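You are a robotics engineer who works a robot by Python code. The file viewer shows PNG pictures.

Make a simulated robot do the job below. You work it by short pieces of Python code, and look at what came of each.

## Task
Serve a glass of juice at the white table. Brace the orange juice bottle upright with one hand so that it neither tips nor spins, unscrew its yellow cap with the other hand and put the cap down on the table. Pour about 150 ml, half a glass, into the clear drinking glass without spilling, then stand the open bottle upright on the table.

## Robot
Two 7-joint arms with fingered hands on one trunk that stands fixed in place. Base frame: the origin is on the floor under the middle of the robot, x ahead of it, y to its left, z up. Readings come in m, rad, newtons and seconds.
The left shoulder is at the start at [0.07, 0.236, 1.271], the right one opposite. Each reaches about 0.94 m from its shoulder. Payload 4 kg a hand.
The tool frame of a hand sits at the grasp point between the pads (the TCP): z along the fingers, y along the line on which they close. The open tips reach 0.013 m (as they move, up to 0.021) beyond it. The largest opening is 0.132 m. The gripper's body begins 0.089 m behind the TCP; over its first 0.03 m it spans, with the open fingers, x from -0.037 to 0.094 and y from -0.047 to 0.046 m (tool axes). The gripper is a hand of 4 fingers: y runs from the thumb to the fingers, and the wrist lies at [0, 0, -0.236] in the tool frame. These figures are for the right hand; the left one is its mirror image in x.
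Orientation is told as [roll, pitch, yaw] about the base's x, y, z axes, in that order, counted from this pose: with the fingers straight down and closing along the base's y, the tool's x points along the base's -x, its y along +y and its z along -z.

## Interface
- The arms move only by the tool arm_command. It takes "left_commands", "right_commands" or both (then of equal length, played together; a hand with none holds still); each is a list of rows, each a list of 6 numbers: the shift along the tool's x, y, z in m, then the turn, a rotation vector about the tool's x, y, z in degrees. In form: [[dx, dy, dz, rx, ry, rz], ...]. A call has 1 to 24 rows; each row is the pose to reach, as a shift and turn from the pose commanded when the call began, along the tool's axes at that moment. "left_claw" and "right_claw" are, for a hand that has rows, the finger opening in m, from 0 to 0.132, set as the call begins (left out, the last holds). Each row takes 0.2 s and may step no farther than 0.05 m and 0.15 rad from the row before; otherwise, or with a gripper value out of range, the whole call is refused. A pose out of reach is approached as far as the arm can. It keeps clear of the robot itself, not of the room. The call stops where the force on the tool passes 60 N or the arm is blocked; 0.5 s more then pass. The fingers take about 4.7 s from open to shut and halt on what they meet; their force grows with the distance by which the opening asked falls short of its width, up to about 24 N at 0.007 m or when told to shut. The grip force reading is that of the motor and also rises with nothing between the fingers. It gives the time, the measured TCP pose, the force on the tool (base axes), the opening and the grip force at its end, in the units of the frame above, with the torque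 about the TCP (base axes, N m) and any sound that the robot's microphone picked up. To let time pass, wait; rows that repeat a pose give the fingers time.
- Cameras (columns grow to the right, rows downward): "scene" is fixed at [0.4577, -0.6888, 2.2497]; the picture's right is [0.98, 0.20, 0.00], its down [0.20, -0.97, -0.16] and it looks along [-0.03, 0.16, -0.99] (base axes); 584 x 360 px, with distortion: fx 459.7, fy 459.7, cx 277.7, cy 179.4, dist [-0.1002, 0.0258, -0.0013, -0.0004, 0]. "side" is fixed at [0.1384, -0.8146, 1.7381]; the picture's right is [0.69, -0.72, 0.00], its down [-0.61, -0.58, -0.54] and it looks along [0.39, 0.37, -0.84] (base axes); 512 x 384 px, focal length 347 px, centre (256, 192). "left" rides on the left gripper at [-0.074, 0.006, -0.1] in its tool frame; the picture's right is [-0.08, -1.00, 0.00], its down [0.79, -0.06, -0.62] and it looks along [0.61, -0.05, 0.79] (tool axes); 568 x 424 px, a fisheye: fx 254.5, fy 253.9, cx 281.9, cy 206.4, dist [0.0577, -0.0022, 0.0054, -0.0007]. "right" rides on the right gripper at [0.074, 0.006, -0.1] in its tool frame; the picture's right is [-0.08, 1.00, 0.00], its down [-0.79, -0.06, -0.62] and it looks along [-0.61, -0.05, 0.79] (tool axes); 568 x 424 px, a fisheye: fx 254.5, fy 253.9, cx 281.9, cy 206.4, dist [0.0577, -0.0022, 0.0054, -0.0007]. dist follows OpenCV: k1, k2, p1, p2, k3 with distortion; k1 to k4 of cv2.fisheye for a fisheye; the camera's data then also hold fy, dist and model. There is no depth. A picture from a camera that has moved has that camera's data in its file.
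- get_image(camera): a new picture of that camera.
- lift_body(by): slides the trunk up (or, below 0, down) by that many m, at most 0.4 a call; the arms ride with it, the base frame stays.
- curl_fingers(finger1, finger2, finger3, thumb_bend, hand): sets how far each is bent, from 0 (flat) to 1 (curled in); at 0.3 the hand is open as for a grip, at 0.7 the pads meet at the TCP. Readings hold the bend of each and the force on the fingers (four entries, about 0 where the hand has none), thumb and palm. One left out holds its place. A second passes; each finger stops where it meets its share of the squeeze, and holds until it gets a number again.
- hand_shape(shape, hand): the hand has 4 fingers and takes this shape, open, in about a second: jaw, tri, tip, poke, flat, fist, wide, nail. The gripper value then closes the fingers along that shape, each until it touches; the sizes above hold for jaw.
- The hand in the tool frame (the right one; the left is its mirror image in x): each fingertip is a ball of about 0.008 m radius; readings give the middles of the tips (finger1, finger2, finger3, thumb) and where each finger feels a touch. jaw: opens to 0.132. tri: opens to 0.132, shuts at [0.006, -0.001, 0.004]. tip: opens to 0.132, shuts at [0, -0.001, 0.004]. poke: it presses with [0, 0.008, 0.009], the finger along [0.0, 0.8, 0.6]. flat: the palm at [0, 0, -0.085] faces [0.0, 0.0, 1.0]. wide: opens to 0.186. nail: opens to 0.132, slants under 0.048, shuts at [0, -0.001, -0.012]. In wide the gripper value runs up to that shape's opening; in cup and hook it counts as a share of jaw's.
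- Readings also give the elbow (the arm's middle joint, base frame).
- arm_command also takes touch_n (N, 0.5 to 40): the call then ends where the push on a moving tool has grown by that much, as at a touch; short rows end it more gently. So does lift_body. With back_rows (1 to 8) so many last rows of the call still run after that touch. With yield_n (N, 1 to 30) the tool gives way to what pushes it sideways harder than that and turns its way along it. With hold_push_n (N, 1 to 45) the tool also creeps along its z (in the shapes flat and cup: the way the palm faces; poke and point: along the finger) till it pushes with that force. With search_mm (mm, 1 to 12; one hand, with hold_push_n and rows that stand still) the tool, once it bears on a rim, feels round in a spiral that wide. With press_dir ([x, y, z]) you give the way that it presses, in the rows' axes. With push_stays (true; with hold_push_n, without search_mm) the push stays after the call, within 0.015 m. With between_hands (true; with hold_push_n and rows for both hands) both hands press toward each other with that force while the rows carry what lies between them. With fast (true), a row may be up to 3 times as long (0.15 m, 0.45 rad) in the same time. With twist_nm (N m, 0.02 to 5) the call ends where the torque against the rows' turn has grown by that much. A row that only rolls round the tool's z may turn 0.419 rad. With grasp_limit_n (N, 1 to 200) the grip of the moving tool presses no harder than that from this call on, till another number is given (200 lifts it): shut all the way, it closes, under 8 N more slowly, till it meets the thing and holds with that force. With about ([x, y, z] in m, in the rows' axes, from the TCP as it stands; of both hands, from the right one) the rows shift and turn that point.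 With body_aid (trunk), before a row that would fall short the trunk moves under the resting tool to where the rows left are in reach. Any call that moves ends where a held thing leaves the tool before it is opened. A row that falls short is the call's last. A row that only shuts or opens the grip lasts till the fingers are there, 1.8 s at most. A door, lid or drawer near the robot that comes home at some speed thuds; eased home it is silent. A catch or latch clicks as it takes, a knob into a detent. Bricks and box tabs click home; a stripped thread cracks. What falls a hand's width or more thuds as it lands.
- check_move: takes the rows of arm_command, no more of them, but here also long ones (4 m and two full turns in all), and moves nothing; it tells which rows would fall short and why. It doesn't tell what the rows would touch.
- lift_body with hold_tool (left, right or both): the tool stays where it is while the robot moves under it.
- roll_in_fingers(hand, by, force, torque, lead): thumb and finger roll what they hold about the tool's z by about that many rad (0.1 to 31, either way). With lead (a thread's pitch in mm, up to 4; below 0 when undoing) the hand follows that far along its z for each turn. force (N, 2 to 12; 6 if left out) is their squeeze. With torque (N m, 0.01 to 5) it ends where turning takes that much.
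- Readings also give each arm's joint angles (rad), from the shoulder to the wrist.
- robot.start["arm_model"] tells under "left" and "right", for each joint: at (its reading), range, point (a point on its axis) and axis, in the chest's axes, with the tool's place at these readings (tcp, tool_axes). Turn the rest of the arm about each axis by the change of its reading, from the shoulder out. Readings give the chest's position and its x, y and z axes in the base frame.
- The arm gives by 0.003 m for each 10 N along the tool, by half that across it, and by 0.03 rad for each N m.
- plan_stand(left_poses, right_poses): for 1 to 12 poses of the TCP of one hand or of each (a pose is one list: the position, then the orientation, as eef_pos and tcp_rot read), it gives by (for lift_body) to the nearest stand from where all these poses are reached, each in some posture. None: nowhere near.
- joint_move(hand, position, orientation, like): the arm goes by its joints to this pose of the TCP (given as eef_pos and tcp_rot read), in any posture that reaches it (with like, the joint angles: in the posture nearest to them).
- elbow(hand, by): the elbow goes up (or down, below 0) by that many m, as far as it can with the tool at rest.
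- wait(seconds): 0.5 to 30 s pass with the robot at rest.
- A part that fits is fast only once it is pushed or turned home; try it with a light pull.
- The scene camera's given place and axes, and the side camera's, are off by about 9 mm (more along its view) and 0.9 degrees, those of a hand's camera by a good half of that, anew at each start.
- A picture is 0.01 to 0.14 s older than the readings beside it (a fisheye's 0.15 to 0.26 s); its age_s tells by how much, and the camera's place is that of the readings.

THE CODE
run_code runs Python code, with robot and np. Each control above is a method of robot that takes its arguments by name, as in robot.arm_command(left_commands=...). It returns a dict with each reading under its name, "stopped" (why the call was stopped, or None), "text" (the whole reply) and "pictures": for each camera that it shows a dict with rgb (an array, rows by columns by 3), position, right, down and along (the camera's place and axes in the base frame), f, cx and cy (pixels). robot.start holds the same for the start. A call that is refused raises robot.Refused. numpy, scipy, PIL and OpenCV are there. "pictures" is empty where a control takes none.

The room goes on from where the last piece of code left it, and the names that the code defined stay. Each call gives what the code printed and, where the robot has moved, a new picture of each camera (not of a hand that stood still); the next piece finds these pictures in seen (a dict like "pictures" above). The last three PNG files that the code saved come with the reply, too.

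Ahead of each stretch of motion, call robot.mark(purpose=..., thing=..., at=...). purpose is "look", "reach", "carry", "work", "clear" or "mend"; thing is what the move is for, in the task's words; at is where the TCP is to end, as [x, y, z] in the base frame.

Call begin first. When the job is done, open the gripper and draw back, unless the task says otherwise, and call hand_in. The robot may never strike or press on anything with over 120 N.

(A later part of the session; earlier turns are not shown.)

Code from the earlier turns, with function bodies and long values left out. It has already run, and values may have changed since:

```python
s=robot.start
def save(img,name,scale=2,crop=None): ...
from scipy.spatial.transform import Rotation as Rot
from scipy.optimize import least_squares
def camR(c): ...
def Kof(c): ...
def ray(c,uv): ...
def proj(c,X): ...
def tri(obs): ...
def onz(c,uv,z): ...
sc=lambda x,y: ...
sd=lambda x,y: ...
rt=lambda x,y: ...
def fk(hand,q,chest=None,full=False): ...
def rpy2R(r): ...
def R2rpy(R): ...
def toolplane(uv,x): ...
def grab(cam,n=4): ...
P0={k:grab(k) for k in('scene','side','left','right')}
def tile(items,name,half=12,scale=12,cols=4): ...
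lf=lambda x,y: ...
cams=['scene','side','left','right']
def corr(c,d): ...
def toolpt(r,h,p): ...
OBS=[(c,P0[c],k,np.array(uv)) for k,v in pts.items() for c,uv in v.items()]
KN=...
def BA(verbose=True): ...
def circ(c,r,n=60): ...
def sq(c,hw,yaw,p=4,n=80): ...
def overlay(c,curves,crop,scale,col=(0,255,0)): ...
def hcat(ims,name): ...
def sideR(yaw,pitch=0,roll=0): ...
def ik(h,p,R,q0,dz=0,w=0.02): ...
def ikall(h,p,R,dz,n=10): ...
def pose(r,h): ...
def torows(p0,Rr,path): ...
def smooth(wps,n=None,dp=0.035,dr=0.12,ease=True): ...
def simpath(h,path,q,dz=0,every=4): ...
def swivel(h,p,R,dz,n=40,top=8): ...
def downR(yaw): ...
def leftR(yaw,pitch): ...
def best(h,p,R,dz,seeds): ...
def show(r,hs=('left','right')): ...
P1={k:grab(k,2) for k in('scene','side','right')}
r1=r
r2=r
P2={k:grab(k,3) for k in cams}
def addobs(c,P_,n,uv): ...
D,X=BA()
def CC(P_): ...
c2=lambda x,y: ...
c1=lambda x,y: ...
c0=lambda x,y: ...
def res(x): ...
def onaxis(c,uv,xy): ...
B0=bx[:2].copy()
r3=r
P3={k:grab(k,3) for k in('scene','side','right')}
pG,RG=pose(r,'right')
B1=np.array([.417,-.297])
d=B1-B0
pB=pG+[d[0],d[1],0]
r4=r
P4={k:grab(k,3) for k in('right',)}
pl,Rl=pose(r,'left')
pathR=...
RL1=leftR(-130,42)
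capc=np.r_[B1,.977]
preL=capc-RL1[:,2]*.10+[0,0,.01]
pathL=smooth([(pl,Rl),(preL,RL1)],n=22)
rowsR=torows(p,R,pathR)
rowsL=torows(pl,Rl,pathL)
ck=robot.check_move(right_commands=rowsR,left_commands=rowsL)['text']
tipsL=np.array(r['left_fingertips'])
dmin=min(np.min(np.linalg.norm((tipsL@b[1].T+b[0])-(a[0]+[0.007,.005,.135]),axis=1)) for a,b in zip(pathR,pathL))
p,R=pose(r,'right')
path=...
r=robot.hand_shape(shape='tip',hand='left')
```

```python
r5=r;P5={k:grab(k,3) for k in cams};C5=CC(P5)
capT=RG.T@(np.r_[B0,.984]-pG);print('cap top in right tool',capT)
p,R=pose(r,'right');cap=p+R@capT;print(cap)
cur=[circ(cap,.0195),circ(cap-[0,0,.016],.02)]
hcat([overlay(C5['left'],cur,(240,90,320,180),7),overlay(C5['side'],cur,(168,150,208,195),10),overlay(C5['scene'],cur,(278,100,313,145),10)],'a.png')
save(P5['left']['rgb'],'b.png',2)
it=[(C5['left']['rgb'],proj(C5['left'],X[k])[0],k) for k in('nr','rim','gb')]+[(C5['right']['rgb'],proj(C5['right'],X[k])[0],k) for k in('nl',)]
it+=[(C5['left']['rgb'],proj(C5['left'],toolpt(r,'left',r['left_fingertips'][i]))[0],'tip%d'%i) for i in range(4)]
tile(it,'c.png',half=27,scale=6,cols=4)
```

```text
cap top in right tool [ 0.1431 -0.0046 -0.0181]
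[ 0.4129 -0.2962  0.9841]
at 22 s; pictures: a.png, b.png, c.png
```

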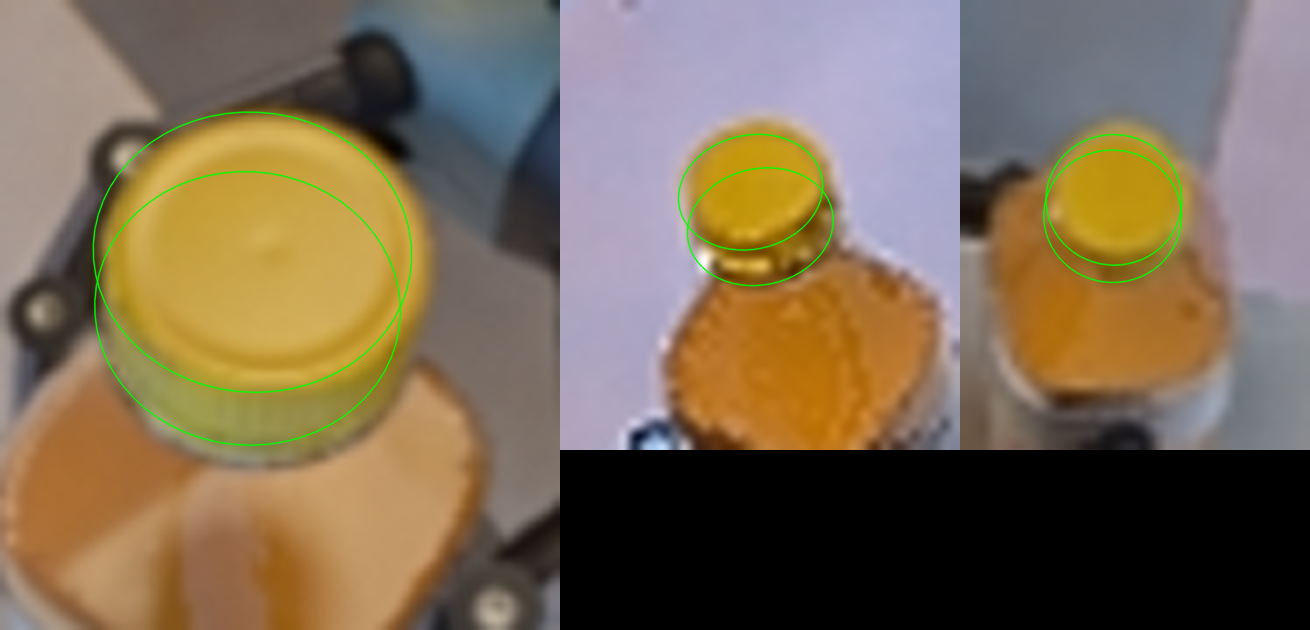

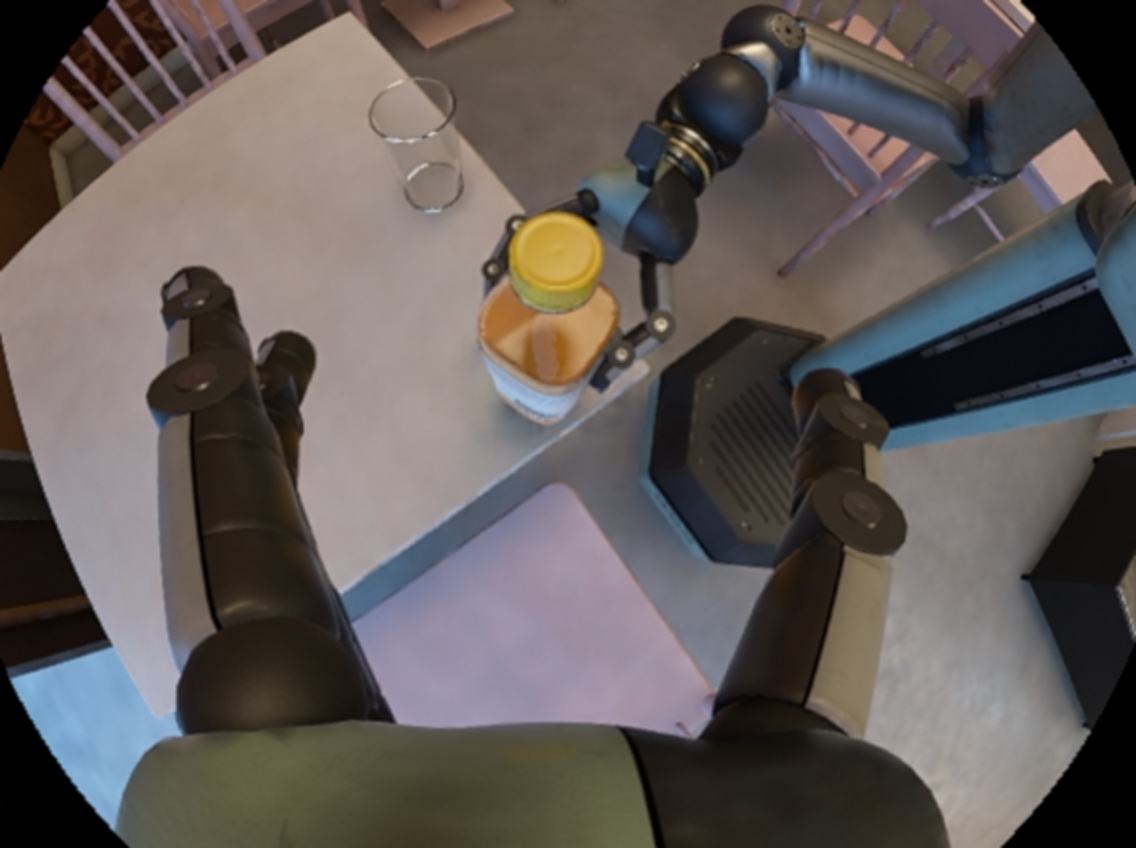

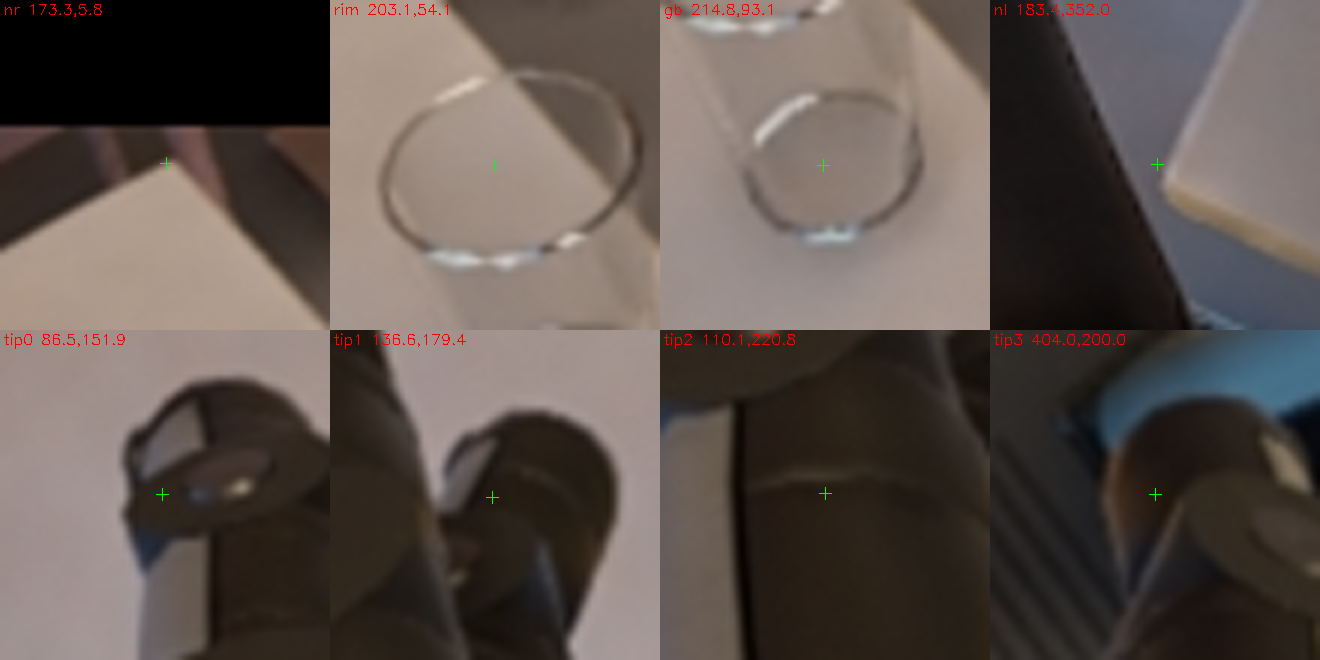

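```python
KH=[('left',P5['left'],toolpt(r5,'left',[0,.074,.005]),(142.8,179.7)),('left',P5['left'],toolpt(r5,'left',[0,-.076,.004]),(411.5,200)),
('right',P0['right'],toolpt(s,'right',[.023,.074,.005]),(435,146.5)),('right',P0['right'],toolpt(s,'right',[0,.074,.005]),(424.8,187.8)),('right',P0['right'],toolpt(s,'right',[-.023,.074,.005]),(415.2,222.2)),('right',P0['right'],toolpt(s,'right',[0,-.076,.004]),(141.3,205.3))]
for rr,PP in((s,P0),(r2,P2),(r5,P5)):
    for h in('left','right'):
        p,R=pose(rr,h);print(h,R.T@(PP[h]['position']-p),R.T@PP[h]['along'])
addobs('left',P5,'nr',(174.6,5.2));addobs('left',P5,'rim',(206.0,54.7));addobs('left',P5,'gb',(216.7,93.1));addobs('right',P5,'nl',(184.4,354.5));addobs('left',P5,'nl',(323.0,179.5))
addobs('left',P5,'cap2',(240+266.5/7-.5,90+245.5/7-.5));addobs('side',P5,'cap2',(168+(759-560)/10-.5,150+177/10-.5));addobs('scene',P5,'cap2',(278+(1122-960)/10-.5,100+187/10-.5))
def BA(verbose=True):
    names=sorted({o[2] for o in OBS})
    views=list({id(o[1]) for o in OBS if o[0] in('left','right')});nv=len(views);nx=24+3*len(names)
    X0=[tri([(o[1],o[3]) for o in OBS if o[2]==n])[0] for n in names]
    def unpack(x): return {c:x[6*i:6*i+6] for i,c in enumerate(cams)},{n:x[24+3*i:27+3*i] for i,n in enumerate(names)},{v:x[nx+6*i:nx+6*i+6] for i,v in enumerate(views)}
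    def res(x):
        D,X,V=unpack(x);r=[]
        for c,p,n,uv in OBS: r+=list((proj(corr(p,D[c]+V.get(id(p),0)),X[n])[0]-uv)/0.5)
        for c,p,Xk,uv,sg in KN: r+=list((proj(corr(p,D[c]),Xk)[0]-uv)/sg)
        for c,p,Xk,uv in KH: r+=list((proj(corr(p,D[c]),Xk)[0]-uv)/1.5)
        for c in cams:
            k=1 if c in('scene','side') else .55
            r+=list(D[c]/(k*np.array([.005,.005,.008,.009,.009,.009])))
        for v in V.values(): r+=list(v/np.array([.001]*3+[.002]*3))
        zs=np.array([X[n][2] for n in('nr','fr','fl','nl')]); r+=list((zs-zs.mean())/.0005)
        r+=list((X['nr']+X['fl']-X['nl']-X['fr'])[:2]/.001); r.append((X['fr']-X['nr'])@(X['nl']-X['nr'])/.6/.001)
        r+=list((X['rim']-X['gb'])[:2]/.0007); r.append((X['cap'][2]-X['cap2'][2])/.0003)
        return np.array(r)
    o=least_squares(res,np.r_[np.zeros(24),np.ravel(X0),np.zeros(6*nv)],loss='soft_l1',f_scale=2);D,X,V=unpack(o.x)
    sg=np.sqrt(np.diag(np.linalg.inv(o.jac.T@o.jac)));SX=unpack(sg)[1]
    if verbose:
        print('cost',o.cost,len(o.fun)-len(o.x))
        for c in cams: print(c,D[c])
        for n in names: print(n,X[n],SX[n])
    return D,X,V
D,X,V=BA();print(V[id(P5['left'])])
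C5=CC(P5);cap=onz(C5['left'],OBS[-3][3],X['cap2'][2]);print(cap)
cur=[circ(cap-[0,0,.0012],.0198),circ(cap-[0,0,.015],.02),circ(cap-[0,0,.019],.02)]
hcat([overlay(C5['left'],cur,(240,90,320,180),7),overlay(C5['side'],cur,(168,150,208,195),10),overlay(C5['scene'],cur,(278,100,313,145),10)],'a.png')
```

```text
left [-0.0732  0.0062 -0.099 ] [ 0.6142 -0.0465  0.7877]
right [ 0.0729  0.005  -0.0993] [-0.6125 -0.051   0.7888]
left [-0.0735  0.0055 -0.0989] [ 0.6152 -0.0474  0.787 ]
right [ 0.0736  0.0074 -0.0997] [-0.6143 -0.05    0.7874]
left [-0.0741  0.0031 -0.0998] [ 0.6146 -0.0483  0.7874]
right [ 0.073   0.0059 -0.0995] [-0.6166 -0.048   0.7857]
cost 47.60704364203653 106
scene [ 0.001  -0.002  -0.0047  0.0048 -0.0083  0.0014]
side [-0.0004  0.0001 -0.0111  0.0007  0.0024 -0.0003]
left [ 0.0001  0.0031 -0.0045 -0.0046  0.006  -0.0041]
right [ 0.0013 -0.0012  0.0048  0.0017 -0.0007 -0.0017]
cap [ 0.5605 -0.7669  0.9854] [0.0013 0.0009 0.0016]
cap2 [ 0.4146 -0.2949  0.9854] [0.0009 0.001  0.0016]
fl [ 0.9279 -0.2485  0.7493] [0.0016 0.0013 0.0014]
fr [ 0.9278 -0.8471  0.7495] [0.0019 0.0011 0.0014]
gb [ 0.3881 -0.5161  0.7537] [0.0007 0.0008 0.0013]
nl [ 0.3306 -0.2483  0.749 ] [0.0008 0.0009 0.0013]
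nr [ 0.3298 -0.846   0.7492] [0.001  0.0012 0.0014]
rim [ 0.3882 -0.5161  0.8663] [0.0007 0.0007 0.0013]
[ 0.0008  0.0016 -0.0015 -0.0008  0.0009  0.0003]
[ 0.4145 -0.2967  0.9854]
at 22 s; pictures: a.png
```

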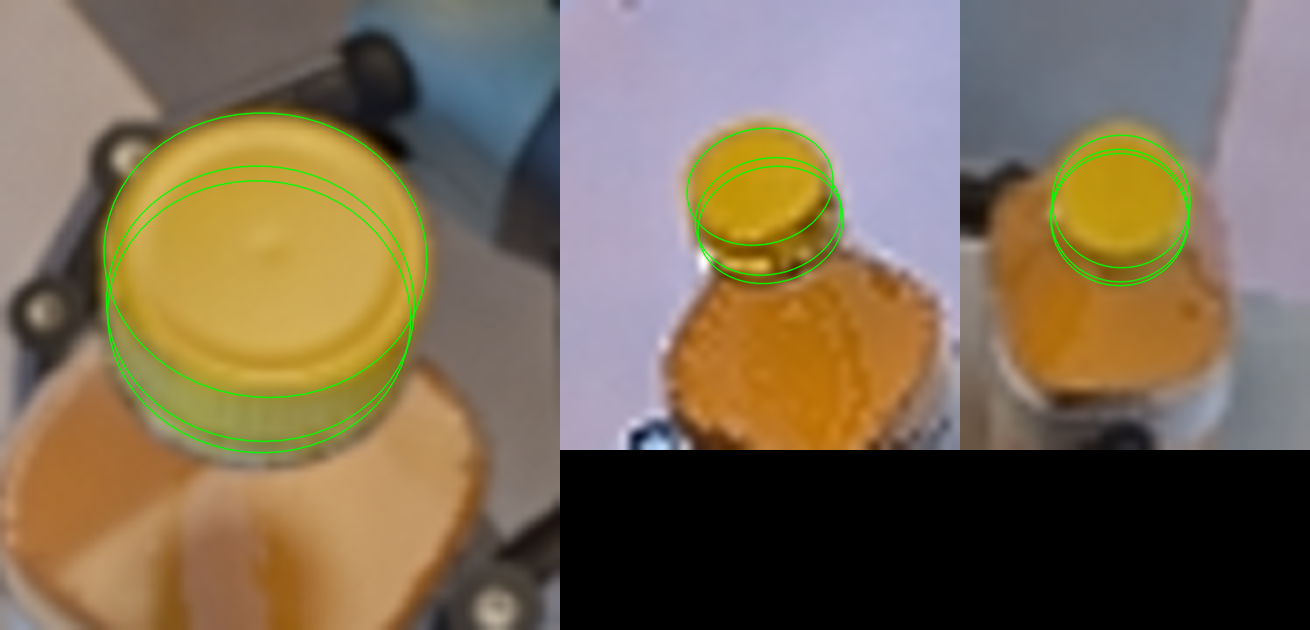

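```python
def mount(h):
    sg=-1 if h=='left' else 1
    al=np.array([-sg*.6148,-.0484,.7872]);al/=np.linalg.norm(al)
    ri=np.array([-.0785,sg*.9969,0]);ri-=al*(al@ri);ri/=np.linalg.norm(ri)
    return np.array([sg*.0737,.0058,-.0996]),np.array([ri,np.cross(al,ri),al]).T
def campose(c,h):
    m,Rm=mount(h);R=camR(c)@Rm.T;return np.array(c['position'])-R@m,R
def toolcam(c,h):
    c=dict(c);m,Rm=mount(h);c['position']=m;c['right'],c['down'],c['along']=Rm.T;return corr(c,D[h])
for rr,PP in((s,P0),(r1,P1),(r2,P2),(r3,P3),(r4,P4),(r5,P5)):
    for h in('left','right'):
        if h in PP: p,R=campose(PP[h],h);print(h,p,rr[h+'_eef_pos'],Rot.from_matrix(R.T@pose(rr,h)[1]).as_rotvec())
def tp(c,h,v): p,R=campose(c,h);return p+R@np.array(v)
KH=[('left',P5['left'],tp(P5['left'],'left',v),uv) for v,uv in[([0,.074,.005],(142.8,179.7)),([0,-.076,.004],(411.5,200))]]+[('right',P0['right'],tp(P0['right'],'right',v),uv) for v,uv in[([.023,.074,.005],(435,146.5)),([0,.074,.005],(424.8,187.8)),([-.023,.074,.005],(415.2,222.2)),([0,-.076,.004],(141.3,205.3))]]
D,X,V=BA();print(V[id(P5['left'])])
C5=CC(P5);cap=onz(C5['left'],OBS[-3][3],X['cap2'][2]);print(cap)
pl,Rl=campose(P5['left'],'left');print('cap in left tool',Rl.T@(cap-pl))
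```

```text
left [ 0.5162 -0.08    1.2119] [0.5166, -0.0806, 1.2126] [ 0.0003  0.0008 -0.0027]
right [ 0.433  -0.515   1.1128] [0.4325, -0.5139, 1.1133] [-0.0022 -0.0028 -0.0014]
right [ 0.487  -0.7947  1.0977] [0.4885, -0.7932, 1.0982] [-0.      0.0019  0.0029]
left [ 0.5159 -0.0794  0.9729] [0.5162, -0.0792, 0.9736] [ 0.001  -0.0005 -0.0004]
right [ 0.4875 -0.7934  0.8609] [0.4871, -0.7921, 0.861] [-0.0015 -0.0006 -0.0006]
right [ 0.5525 -0.7724  0.8385] [0.5543, -0.7723, 0.8399] [-0.0004 -0.0012  0.0018]
right [ 0.5555 -0.7729  0.9765] [0.5547, -0.7745, 0.9768] [-0.0032  0.0007  0.0002]
left [ 0.4607 -0.237   1.0561] [0.4629, -0.2386, 1.0557] [0.0003 0.0002 0.0002]
right [ 0.4069 -0.3029  0.8391] [0.407, -0.3027, 0.84] [-0.0003  0.0023  0.001 ]
cost 42.30696596915199 106
scene [ 0.0012 -0.0018 -0.0037  0.005  -0.0085  0.0013]
side [-0.0002  0.0001 -0.0103  0.0007  0.002  -0.0005]
left [ 0.0019  0.003  -0.0041 -0.0049  0.0051 -0.0045]
right [ 0.0003 -0.0009  0.0055  0.002  -0.0005 -0.0017]
cap [ 0.5602 -0.7664  0.9853] [0.0013 0.0009 0.0016]
cap2 [ 0.4142 -0.2946  0.9854] [0.0009 0.001  0.0016]
fl [ 0.9272 -0.2486  0.7495] [0.0016 0.0013 0.0014]
fr [ 0.9272 -0.8465  0.7497] [0.0019 0.0011 0.0013]
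gb [ 0.3882 -0.516   0.7538] [0.0007 0.0008 0.0012]
nl [ 0.3307 -0.2486  0.7493] [0.0008 0.0008 0.0013]
nr [ 0.3299 -0.8455  0.7494] [0.001  0.0011 0.0014]
rim [ 0.3882 -0.5161  0.8663] [0.0007 0.0007 0.0013]
[-0.      0.0016 -0.0017 -0.0007  0.      0.0001]
[ 0.4132 -0.2958  0.9854]
cap in left tool [0.0018 0.0009 0.1035]
at 22 s; pictures: none, as the robot has not moved
```

```python
def cur(h): return campose(robot.get_image(camera=h)['pictures'][h],h)
PIN=np.array([0,-.001,.0045])
capc=np.array([.4137,-.2952,.9772])
def lpose(yaw,pitch,c=None,pin=None):
    R=leftR(yaw,pitch);return ((capc if c is None else c)-R@(PIN if pin is None else pin),R)
pl,Rl=cur('left')
for pitch in(30,36,42,48):
  for y0 in(-132,-138,-144):
    path=[lpose(y0,pitch)]+[lpose(y,pitch) for y in(-120,-100,-80,-60,-50,-45,-40,-35,-30,-25)]
    print(pitch,y0,robot.check_move(left_commands=torows(pl,Rl,path))['text'].split('\n')[0][:150])
```

```text
30 -132 left hand would fall short: row 9, 10, 11 (row 9: the arm would meet the robot's body; short by 0.0 m and 0.087 rad; another posture of the arm reache
30 -138 left hand would fall short: row 9, 10, 11 (row 9: the arm would meet the robot's body; short by 0.0 m and 0.07 rad; another posture of the arm reaches
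30 -144 left hand would fall short: row 9, 10, 11 (row 9: the arm would meet the robot's body; short by 0.0 m and 0.07 rad; another posture of the arm reaches
36 -132 left hand would fall short: row 8, 10, 11 (row 8: the arm would meet the robot's body; short by 0.0 m and 0.07 rad; another posture of the arm reaches
36 -138 left hand would fall short: row 8, 10, 11 (row 8: the arm would meet the robot's body; short by 0.0 m and 0.07 rad; another posture of the arm reaches
36 -144 left hand would fall short: row 8, 10, 11 (row 8: the arm would meet the robot's body; short by 0.0 m and 0.07 rad; another posture of the arm reaches
42 -132 left hand would fall short: row 11 (row 11: joint 2, 5 at its end (1 is at the shoulder); short by 0.002 m and 0.122 rad; the last pose is in reach wi
42 -138 left hand would fall short: row 8, 11 (row 8: the arm would meet the robot's body; short by 0.0 m and 0.087 rad; the last pose is in reach with the tr
42 -144 left hand would fall short: row 11 (row 11: joint 2, 5 at its end (1 is at the shoulder); short by 0.002 m and 0.122 rad; the last pose is in reach wi
48 -132 left hand would fall short: row 11 (row 11: joint 2, 5 at its end (1 is at the shoulder); short by 0.002 m and 0.122 rad; the last pose is in reach wi
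48 -138 left hand would fall short: row 11 (row 11: joint 2, 5 at its end (1 is at the shoulder); short by 0.002 m and 0.122 rad; the last pose is in reach wi
48 -144 left hand would fall short: row 1, 7, 11 (row 1: the arm would meet the robot's body; short by 0.003 m and 0.0 rad; the last pose is in reach with the
at 22 s; pictures: scene, side
```

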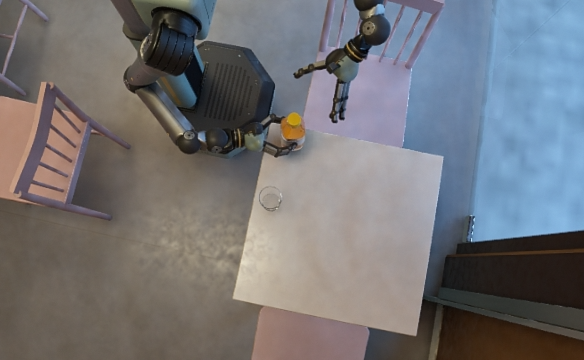

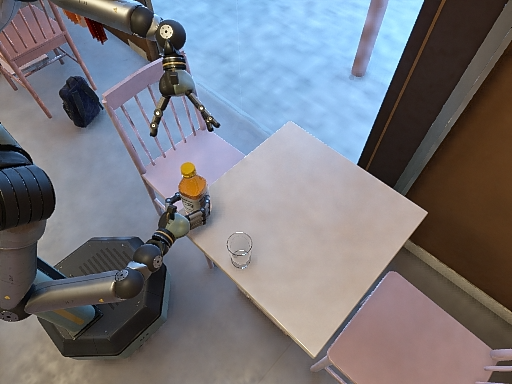

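```python
PITCH=42
tgt=lpose(-138,PITCH)
robot.mark(purpose='reach',thing='yellow cap',at=[float(v) for v in tgt[0]])
pathL=smooth([(pl,Rl),tgt],n=10)
pr,Rr=cur('right');pathR=smooth([(pr,Rr),(pr+[0,0,-.0012],Rr)],n=10)
r=robot.arm_command(left_commands=torows(pl,Rl,pathL),right_commands=torows(pr,Rr,pathR),left_claw=0.058);show(r)
P6={k:grab(k,3) for k in cams};C6=CC(P6);print(cur('left')[0],tgt[0])
cap=np.array([.4137,-.2952,.9854])
cu=[circ(cap-[0,0,.0012],.02),circ(cap-[0,0,.015],.0203),circ(cap-[0,0,.019],.0203),circ(cap,.0005)]
hcat([overlay(C6['left'],cu,(170,110,390,270),5)],'a.png')
```

```text
t 24.3 stopped None chest z 1.1717
left pos [0.4183, -0.2942, 0.9791] rot [0.0, -0.84, -2.409] F [-0.3, -0.2, 0.0] T [0.0, 0.02, -0.01] w 0.0576 gf 0.1
   ff [0.0, 0.0, 0.0, 0.0, 0.0, 0.0] tips [[-0.0231, 0.1017, -0.0104], [0.0002, 0.0371, 0.0052], [0.0236, 0.1003, -0.0101], [-0.0006, -0.0385, 0.0034]] q [1.95, -0.295, -2.302, 1.117, 0.326, 1.061, -3.03] elb [0.3829, 0.1097, 1.2744]
right pos [0.4078, -0.3023, 0.8396] rot [-0.02, 1.392, -2.833] F [0.3, -0.1, -4.9] T [0.02, 0.05, -0.02] w 0.0661 gf 24.4
   ff [8.1, 8.0, 8.0, 0.0, 24.2, 0.1] tips [[0.0225, 0.0393, 0.0049], [0.0, 0.0394, 0.0051], [-0.0227, 0.0388, 0.0049], [-0.0006, -0.0456, 0.0042]] q [-0.586, -0.101, 0.778, 2.288, -1.047, 0.007, 1.925] elb [-0.105, -0.2214, 0.8698]
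   right_touch [[0.0228, 0.034, 0.0043], [0.0013, 0.0325, 0.0059], [-0.0235, 0.0322, 0.0054], [0.0001, -0.0388, 0.0039]]
   left joints allow a turn about the tool's z of [0.175, -6.283]
   right joints allow a turn about the tool's z of [1.047, -5.061]
[ 0.4173 -0.2937  0.9804] [ 0.4169 -0.2937  0.9802]
at 24 s; pictures: scene, left, side, a.png
```

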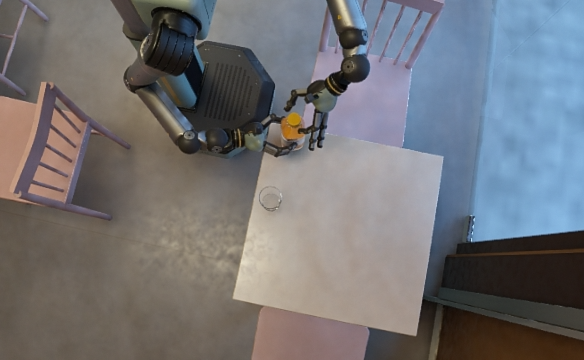

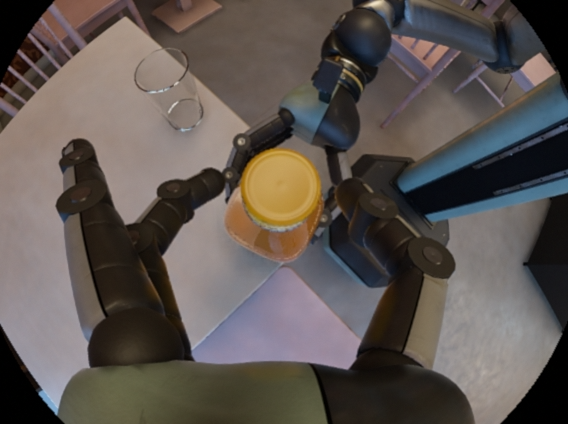

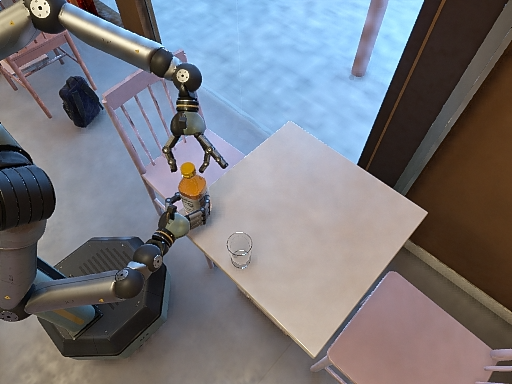

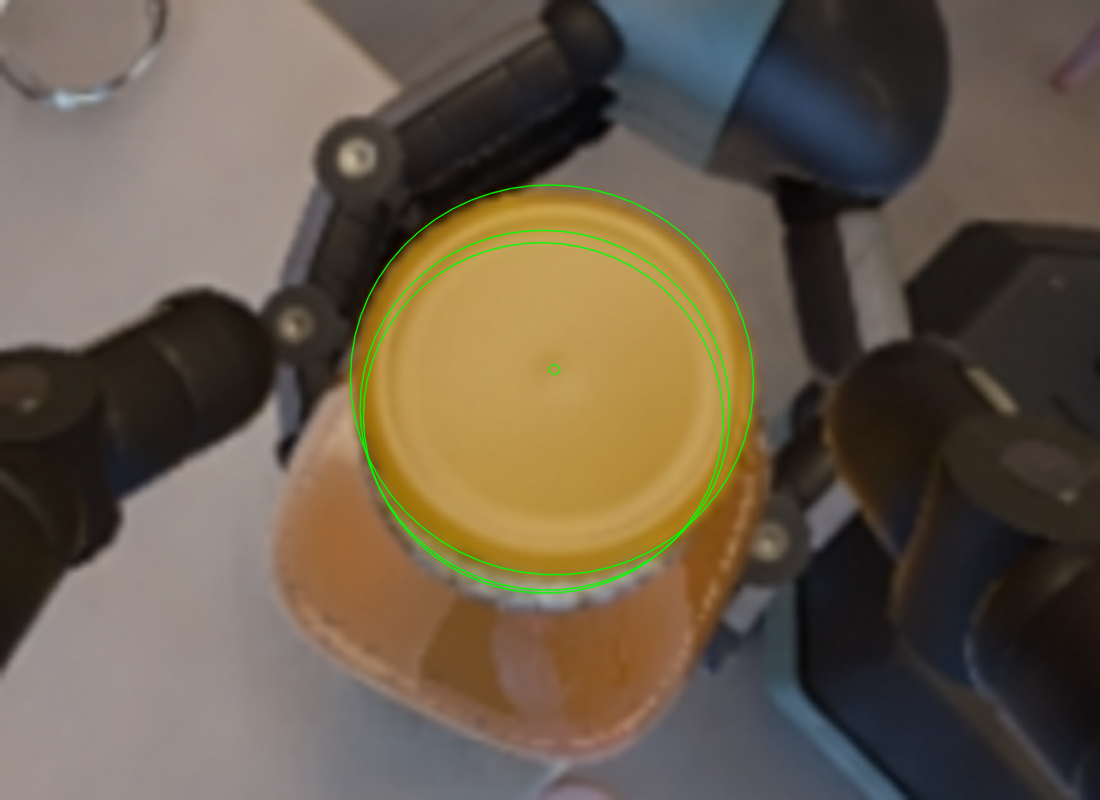

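```python
r=robot.arm_command(left_commands=[[0]*6],left_claw=0.0);show(r)
P7={k:grab(k,3) for k in('left','right')};print(cur('left')[0])
save(P7['left']['rgb'],'a.png',4,(170,110,390,270))
pl,Rl=cur('left')
def swing(p,R,deg,n,rise=0,c=None):
    c=capc if c is None else c
    v=np.ones(n);v[0]=v[-1]=.5;t=np.cumsum(v)/v.sum();out=[]
    for u in t:
        Q=Rot.from_euler('z',deg*u,degrees=True).as_matrix();out.append((c+Q@(p-c)+[0,0,rise*u],Q@R))
    return out
print(robot.check_move(left_commands=torows(pl,Rl,swing(pl,Rl,93,13,.0008)))['text'])
```

```text
t 26.2 stopped None chest z 1.1717
left pos [0.4183, -0.2943, 0.9789] rot [0.0, -0.84, -2.407] F [-0.4, -0.9, -0.1] T [-0.02, 0.01, 0.02] w 0.0341 gf 24.1
   ff [0.0, 23.2, 0.0, 0.0, 22.6, 0.0] tips [[-0.023, 0.0909, -0.003], [0.0005, 0.0249, 0.005], [0.0231, 0.0914, -0.0027], [-0.0007, -0.0273, 0.0026]] q [1.95, -0.295, -2.302, 1.119, 0.325, 1.058, -3.03] elb [0.3829, 0.1097, 1.2744]
right pos [0.4078, -0.3022, 0.8397] rot [-0.018, 1.389, -2.829] F [0.2, 0.7, -5.2] T [-0.02, 0.03, -0.04] w 0.0661 gf 24.2
   ff [8.0, 7.8, 7.9, 0.0, 24.7, 0.0] tips [[0.0225, 0.0393, 0.0049], [0.0, 0.0394, 0.0051], [-0.0227, 0.0388, 0.0049], [-0.0006, -0.0456, 0.0042]] q [-0.588, -0.103, 0.778, 2.29, -1.045, 0.007, 1.923] elb [-0.105, -0.2214, 0.8698]
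   left_mean force [0.09, -0.48, -0.15]
   left_touch [None, [0.0005, 0.0189, 0.0055], None, [-0.0005, -0.0208, 0.0033]]
   right_mean force [-0.24, 0.67, -5.6]
   right_touch [[0.0227, 0.0333, 0.0049], [-0.0002, 0.0322, 0.0061], [-0.0235, 0.033, 0.0066], [0.0002, -0.039, 0.0035]]
   left joints allow a turn about the tool's z of [0.175, -6.283]
[ 0.4172 -0.2938  0.9803]
left hand would fall short: row 13 (row 13: the arm would meet the robot's body; short by 0.0 m and 0.052 rad; another posture of the arm reaches the last pose; with body_aid the robot looks for a place from which the rows are in reach)
left fingertips at the last pose, as now bent (base frame): [[0.487, -0.238, 1.0], [0.433, -0.279, 0.977], [0.465, -0.216, 0.966], [0.396, -0.314, 0.979]]
at 26 s; pictures: scene, left, side, a.png
```

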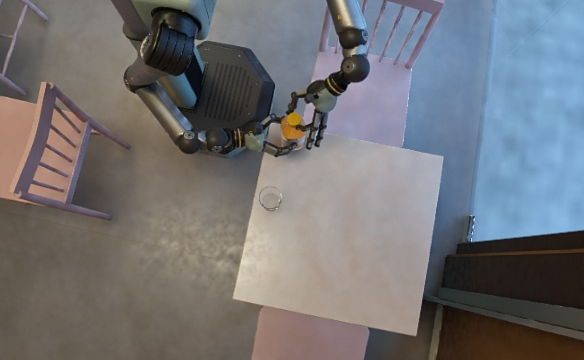

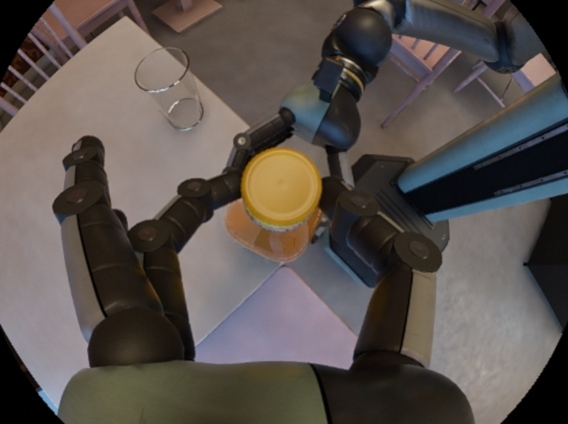

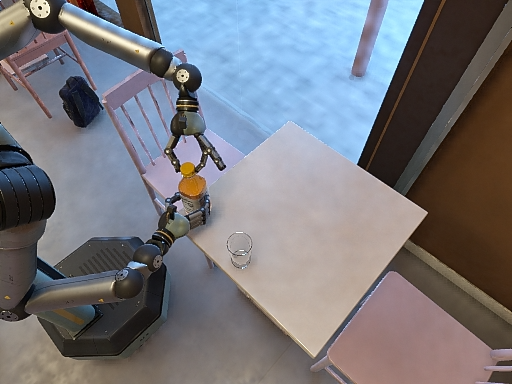

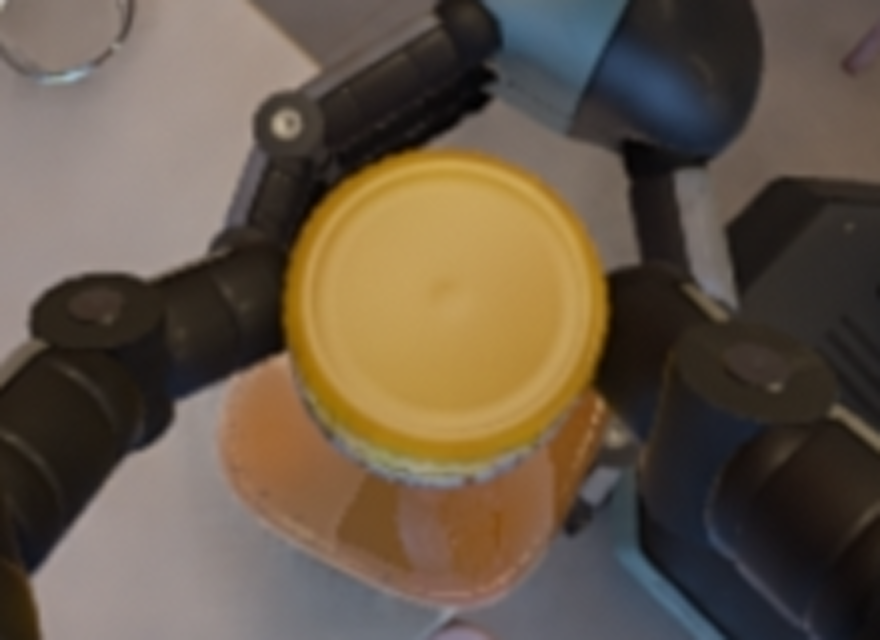

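```python
path=swing(pl,Rl,88,13,.0008);rows=torows(pl,Rl,path)
ck=robot.check_move(left_commands=rows)['text'];print(ck)
robot.mark(purpose='work',thing='yellow cap',at=[float(v) for v in path[-1][0]])
if 'every row' in ck:
    r=robot.arm_command(left_commands=rows,twist_nm=0.9);show(r)
    P8={k:grab(k,3) for k in('left','right')};print(cur('left')[0],path[-1][0])
    save(P8['left']['rgb'],'a.png',4,(170,110,390,270))
    hcat([P7['right']['rgb'],P8['right']['rgb']],'b.png')
```

```text
every row is in reach
left fingertips at the last pose, as now bent (base frame): [[0.491, -0.244, 1.0], [0.434, -0.28, 0.977], [0.472, -0.221, 0.966], [0.394, -0.312, 0.979]]
t 29.7 stopped None chest z 1.1722
left pos [0.4134, -0.2924, 0.9813] rot [0.002, -0.84, -0.874] F [0.3, -1.4, -0.4] T [0.05, -0.04, 0.0] w 0.0333 gf 23.5
   ff [0.0, 22.3, 0.1, 0.0, 22.7, 0.0] tips [[-0.023, 0.0796, 0.0042], [-0.0004, 0.0239, 0.0055], [0.0234, 0.0777, 0.0036], [-0.0007, -0.0273, 0.0026]] q [2.267, -0.311, -1.922, 1.901, -0.67, -0.384, -1.742] elb [0.3253, 0.0992, 1.3713]
right pos [0.408, -0.3021, 0.8389] rot [-0.014, 1.39, -2.826] F [-0.2, 0.3, -4.4] T [-0.04, 0.02, 0.08] w 0.066 gf 24.0
   ff [8.1, 7.9, 7.9, 0.1, 25.1, 0.0] tips [[0.0225, 0.0393, 0.0049], [0.0, 0.0394, 0.0051], [-0.0227, 0.0388, 0.0049], [0.0001, -0.0444, 0.0036]] q [-0.586, -0.099, 0.778, 2.288, -1.047, 0.007, 1.925] elb [-0.1019, -0.2216, 0.8704]
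   left_touch [None, [0.0, 0.0193, 0.0056], None, [0.0004, -0.0203, 0.0027]]
   right_touch [[0.0237, 0.0342, 0.0053], [0.0004, 0.0338, 0.0062], [-0.0228, 0.033, 0.0051], [-0.0004, -0.0388, 0.0038]]
   left joints allow a turn about the tool's z of [0.0, -5.236]
[ 0.4119 -0.292   0.9812] [ 0.4124 -0.2916  0.9811]
at 30 s; pictures: scene, left, side, a.png, b.png
```

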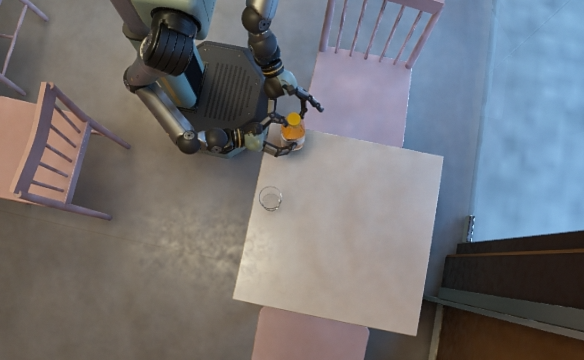

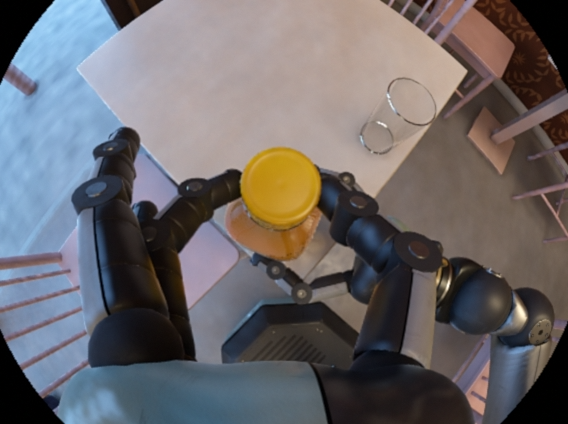

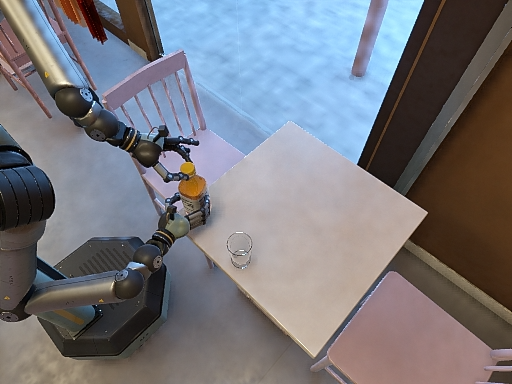

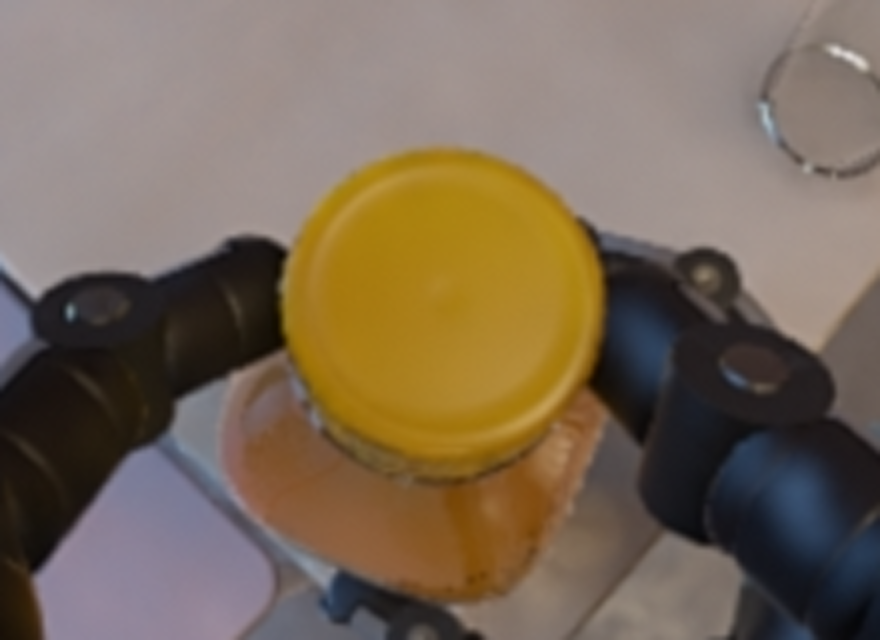

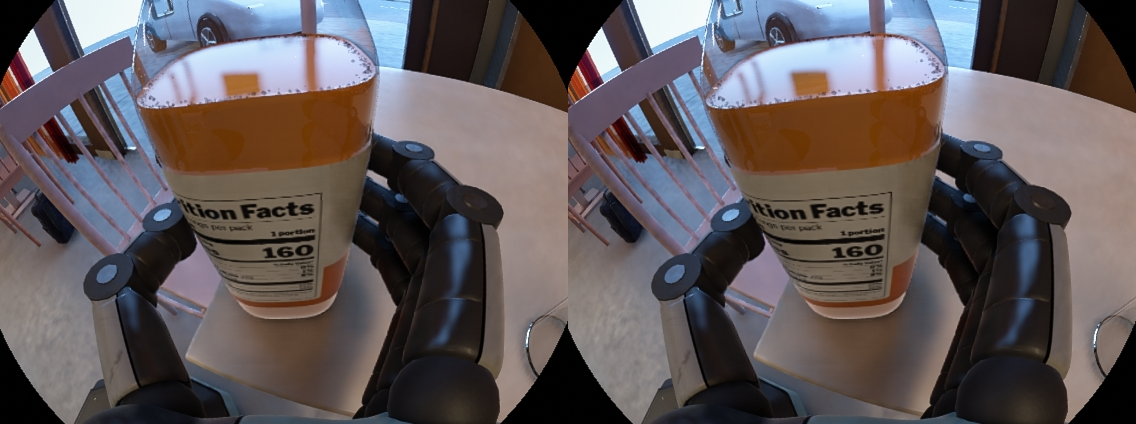

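```python
def brief(r):
    print('t',r['t'],r['stopped'],'| L F',r['left_ft_force'],'T',r['left_ft_torque'],'w',r['left_grip_width'],r['left_finger forces'],'| R F',r['right_ft_force'],'T',r['right_ft_torque'],{k:v for k,v in r.items() if 'sound' in k or 'heard' in k})
def stroke(y0=-138,y1=-49):
    global r,capc
    r=robot.arm_command(left_commands=[[0]*6],left_claw=0.052);brief(r)
    pl,Rl=cur('left');yaw=np.degrees(np.arctan2(Rl[1,2],Rl[0,2]))
    n=12;v=np.ones(n);v[0]=v[-1]=.5;t=np.cumsum(v)/v.sum()
    rows=torows(pl,Rl,[lpose(yaw+(y0-yaw)*u,PITCH) for u in t])
    ck=robot.check_move(left_commands=rows)['text']
    if 'every row' not in ck: print(ck);return False
    r=robot.arm_command(left_commands=rows);brief(r)
    pl,Rl=cur('left');e=pl-lpose(y0,PITCH)[0];print('err',e)
    if r['stopped'] or np.linalg.norm(e)>.002: return False
    r=robot.arm_command(left_commands=[[0]*6],left_claw=0.025);brief(r);print(r.get('left_touch'))
    pl,Rl=cur('left');rows=torows(pl,Rl,swing(pl,Rl,y1-y0,12,.0008))
    ck=robot.check_move(left_commands=rows)['text']
    if 'every row' not in ck: print(ck);return False
    r=robot.arm_command(left_commands=rows,twist_nm=0.9);brief(r)
    return r['stopped'] is None
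capc=np.array([.4137,-.2952,.978])
print(stroke(-138,-50));show(r)
P9={k:grab(k,3) for k in('left','right','side')}
save(P9['left']['rgb'],'a.png',4,(170,110,390,270))
hcat([overlay(c,[],(168,150,208,195),12) for c in(P6['side'],P9['side'])],'b.png')
```

```text
t 31.4 None | L F [-0.1, 0.7, -0.3] T [-0.01, -0.01, -0.01] w 0.053 [0.0, 0.0, 0.0, 0.0, 0.0, 0.0] | R F [-1.1, 0.0, -5.4] T [0.0, -0.01, 0.01] {}
t 34.3 None | L F [-0.4, 0.2, -0.6] T [0.0, -0.02, 0.01] w 0.0529 [0.1, 0.0, 0.1, 0.0, 0.0, 0.0] | R F [0.0, -0.1, -6.2] T [-0.01, 0.03, 0.0] {}
err [-0.0012 -0.0013  0.    ]
t 35.6 None | L F [-0.3, 0.4, 0.1] T [0.02, -0.05, 0.06] w 0.0358 [0.1, 21.4, 0.0, 0.0, 21.7, 0.0] | R F [-0.5, 0.7, -5.1] T [0.01, 0.03, -0.01] {}
[None, [-0.0012, 0.0204, 0.0047], None, [0.0005, -0.0209, 0.0024]]
t 38.5 None | L F [-0.6, -1.1, 0.2] T [-0.03, -0.01, -0.04] w 0.0358 [0.1, 21.4, 0.1, 0.1, 22.7, 0.1] | R F [2.5, 1.1, -2.8] T [0.0, 0.04, 0.03] {}
True
t 38.5 stopped None chest z 1.1728
left pos [0.4159, -0.294, 0.9822] rot [-0.01, -0.831, -0.862] F [-0.6, -1.1, 0.2] T [-0.03, -0.01, -0.04] w 0.0358 gf 24.0
   ff [0.1, 21.4, 0.1, 0.1, 22.7, 0.1] tips [[-0.0224, 0.0854, 0.0004], [-0.0003, 0.025, 0.0044], [0.0233, 0.0787, 0.0031], [-0.0003, -0.0265, 0.0032]] q [2.258, -0.304, -1.918, 1.892, -0.67, -0.372, -1.751] elb [0.3253, 0.1038, 1.3671]
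right pos [0.4085, -0.302, 0.8391] rot [-0.012, 1.391, -2.824] F [2.5, 1.1, -2.8] T [0.0, 0.04, 0.03] w 0.066 gf 23.3
   ff [8.2, 8.0, 8.1, 0.0, 24.4, 0.0] tips [[0.0225, 0.0393, 0.0049], [0.0, 0.0394, 0.0051], [-0.0227, 0.0388, 0.0049], [0.0001, -0.0444, 0.0036]] q [-0.586, -0.101, 0.777, 2.285, -1.045, 0.005, 1.922] elb [-0.1073, -0.2184, 0.8734]
   left_touch [None, [0.001, 0.0202, 0.0049], None, [0.0011, -0.0196, 0.0018]]
   right_touch [[0.0236, 0.0341, 0.0061], [0.0001, 0.0346, 0.006], [-0.0239, 0.0329, 0.006], [0.0, -0.039, 0.0038]]
   left joints allow a turn about the tool's z of [0.0, -5.236]
at 38 s; pictures: scene, side, a.png, b.png
```

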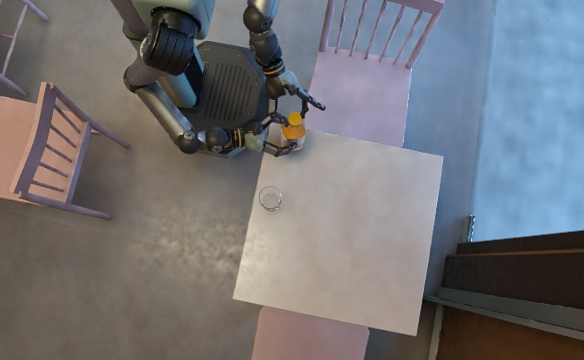

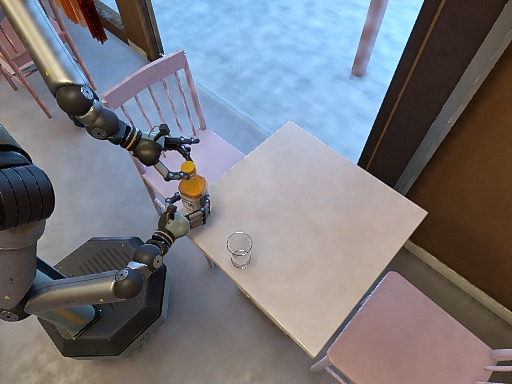

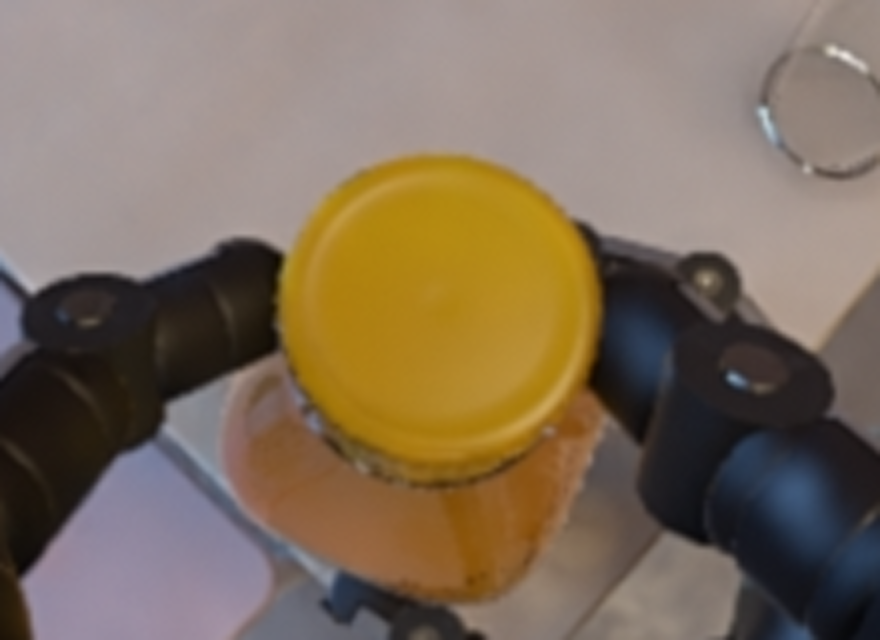

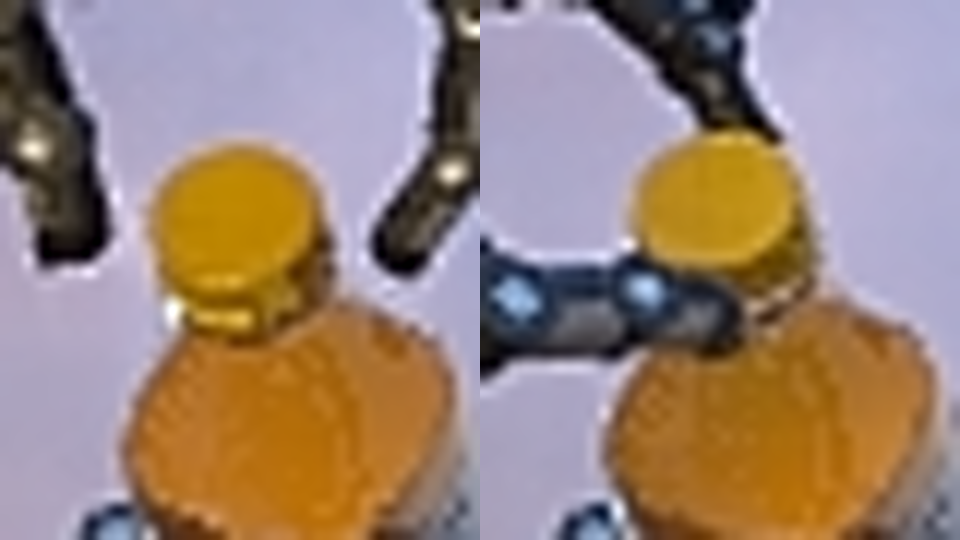

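```python
UPT=leftR(0,PITCH).T@np.array([0,0,1.])
def capfit(c,dbg=None,up=None):
    up=UPT if up is None else up
    tc=toolcam(c,'left');im=c['rgb'].astype(np.float32)
    yv=(im[...,1]-im[...,2])/(im[...,0]*0+1)
    from scipy.ndimage import map_coordinates
    cen=np.array([280.,186.]);E_=[]
    for it in range(2):
        E_=[]
        for a in np.radians(np.arange(-205,26,5)):
            rr=np.arange(30,50,.1);u=np.array([np.cos(a),np.sin(a)]);q=cen+rr[:,None]*u
            v=map_coordinates(yv,[q[:,1],q[:,0]],order=1);th=(v[40:70].mean()+v[-30:].mean())/2
            i=np.where((v[:-1]>=th)&(v[1:]<th))[0]
            if len(i) and v[40:70].mean()-v[-30:].mean()>30: E_.append(q[i[-1]])
        E_=np.array(E_);o=least_squares(lambda x:np.linalg.norm(E_-x[:2],axis=1)-x[2],[*cen,40],loss='soft_l1',f_scale=.3);cen=o.x[:2]
    rays=[ray(tc,e) for e in E_];O=rays[0][0];Dd=np.array([a[1] for a in rays])
    def f(x):
        t=((x-O)@up)/(Dd@up);return (np.linalg.norm(O+Dd*t[:,None]-x,axis=1)-.02)*2000
    o2=least_squares(f,PIN+up*.006,loss='soft_l1',f_scale=.3,x_scale=.001)
    return o2.x,o.x
FW=np.cross([0,1,0],UPT);FW*=np.sign(FW[2])
for PP in(P6,P7,P8,P9):
    c,o=capfit(PP['left']);print(c,o,'fwd %.4f left %.4f up %.4f'%((c-PIN)@FW,(c-PIN)[1],(c-PIN)@UPT),'world',tp(PP['left'],'left',c))
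```

```text
[-0.005  -0.0014 -0.0004] [280.0711 187.8718  40.497 ] fwd -0.0003 left -0.0004 up 0.0070 world [ 0.4141 -0.2946  0.9844]
[-0.0057 -0.0017 -0.0009] [280.7764 187.1507  40.6169] fwd -0.0002 left -0.0007 up 0.0079 world [ 0.4138 -0.2946  0.9852]
[-0.005  -0.0015  0.0003] [280.1811 186.8271  40.1848] fwd 0.0003 left -0.0005 up 0.0065 world [ 0.413  -0.2957  0.9847]
[-0.0042 -0.0012  0.0004] [279.3973 188.147   40.0951] fwd -0.0003 left -0.0002 up 0.0059 world [ 0.4152 -0.2962  0.9859]
at 38 s; pictures: none, as the robot has not moved
```

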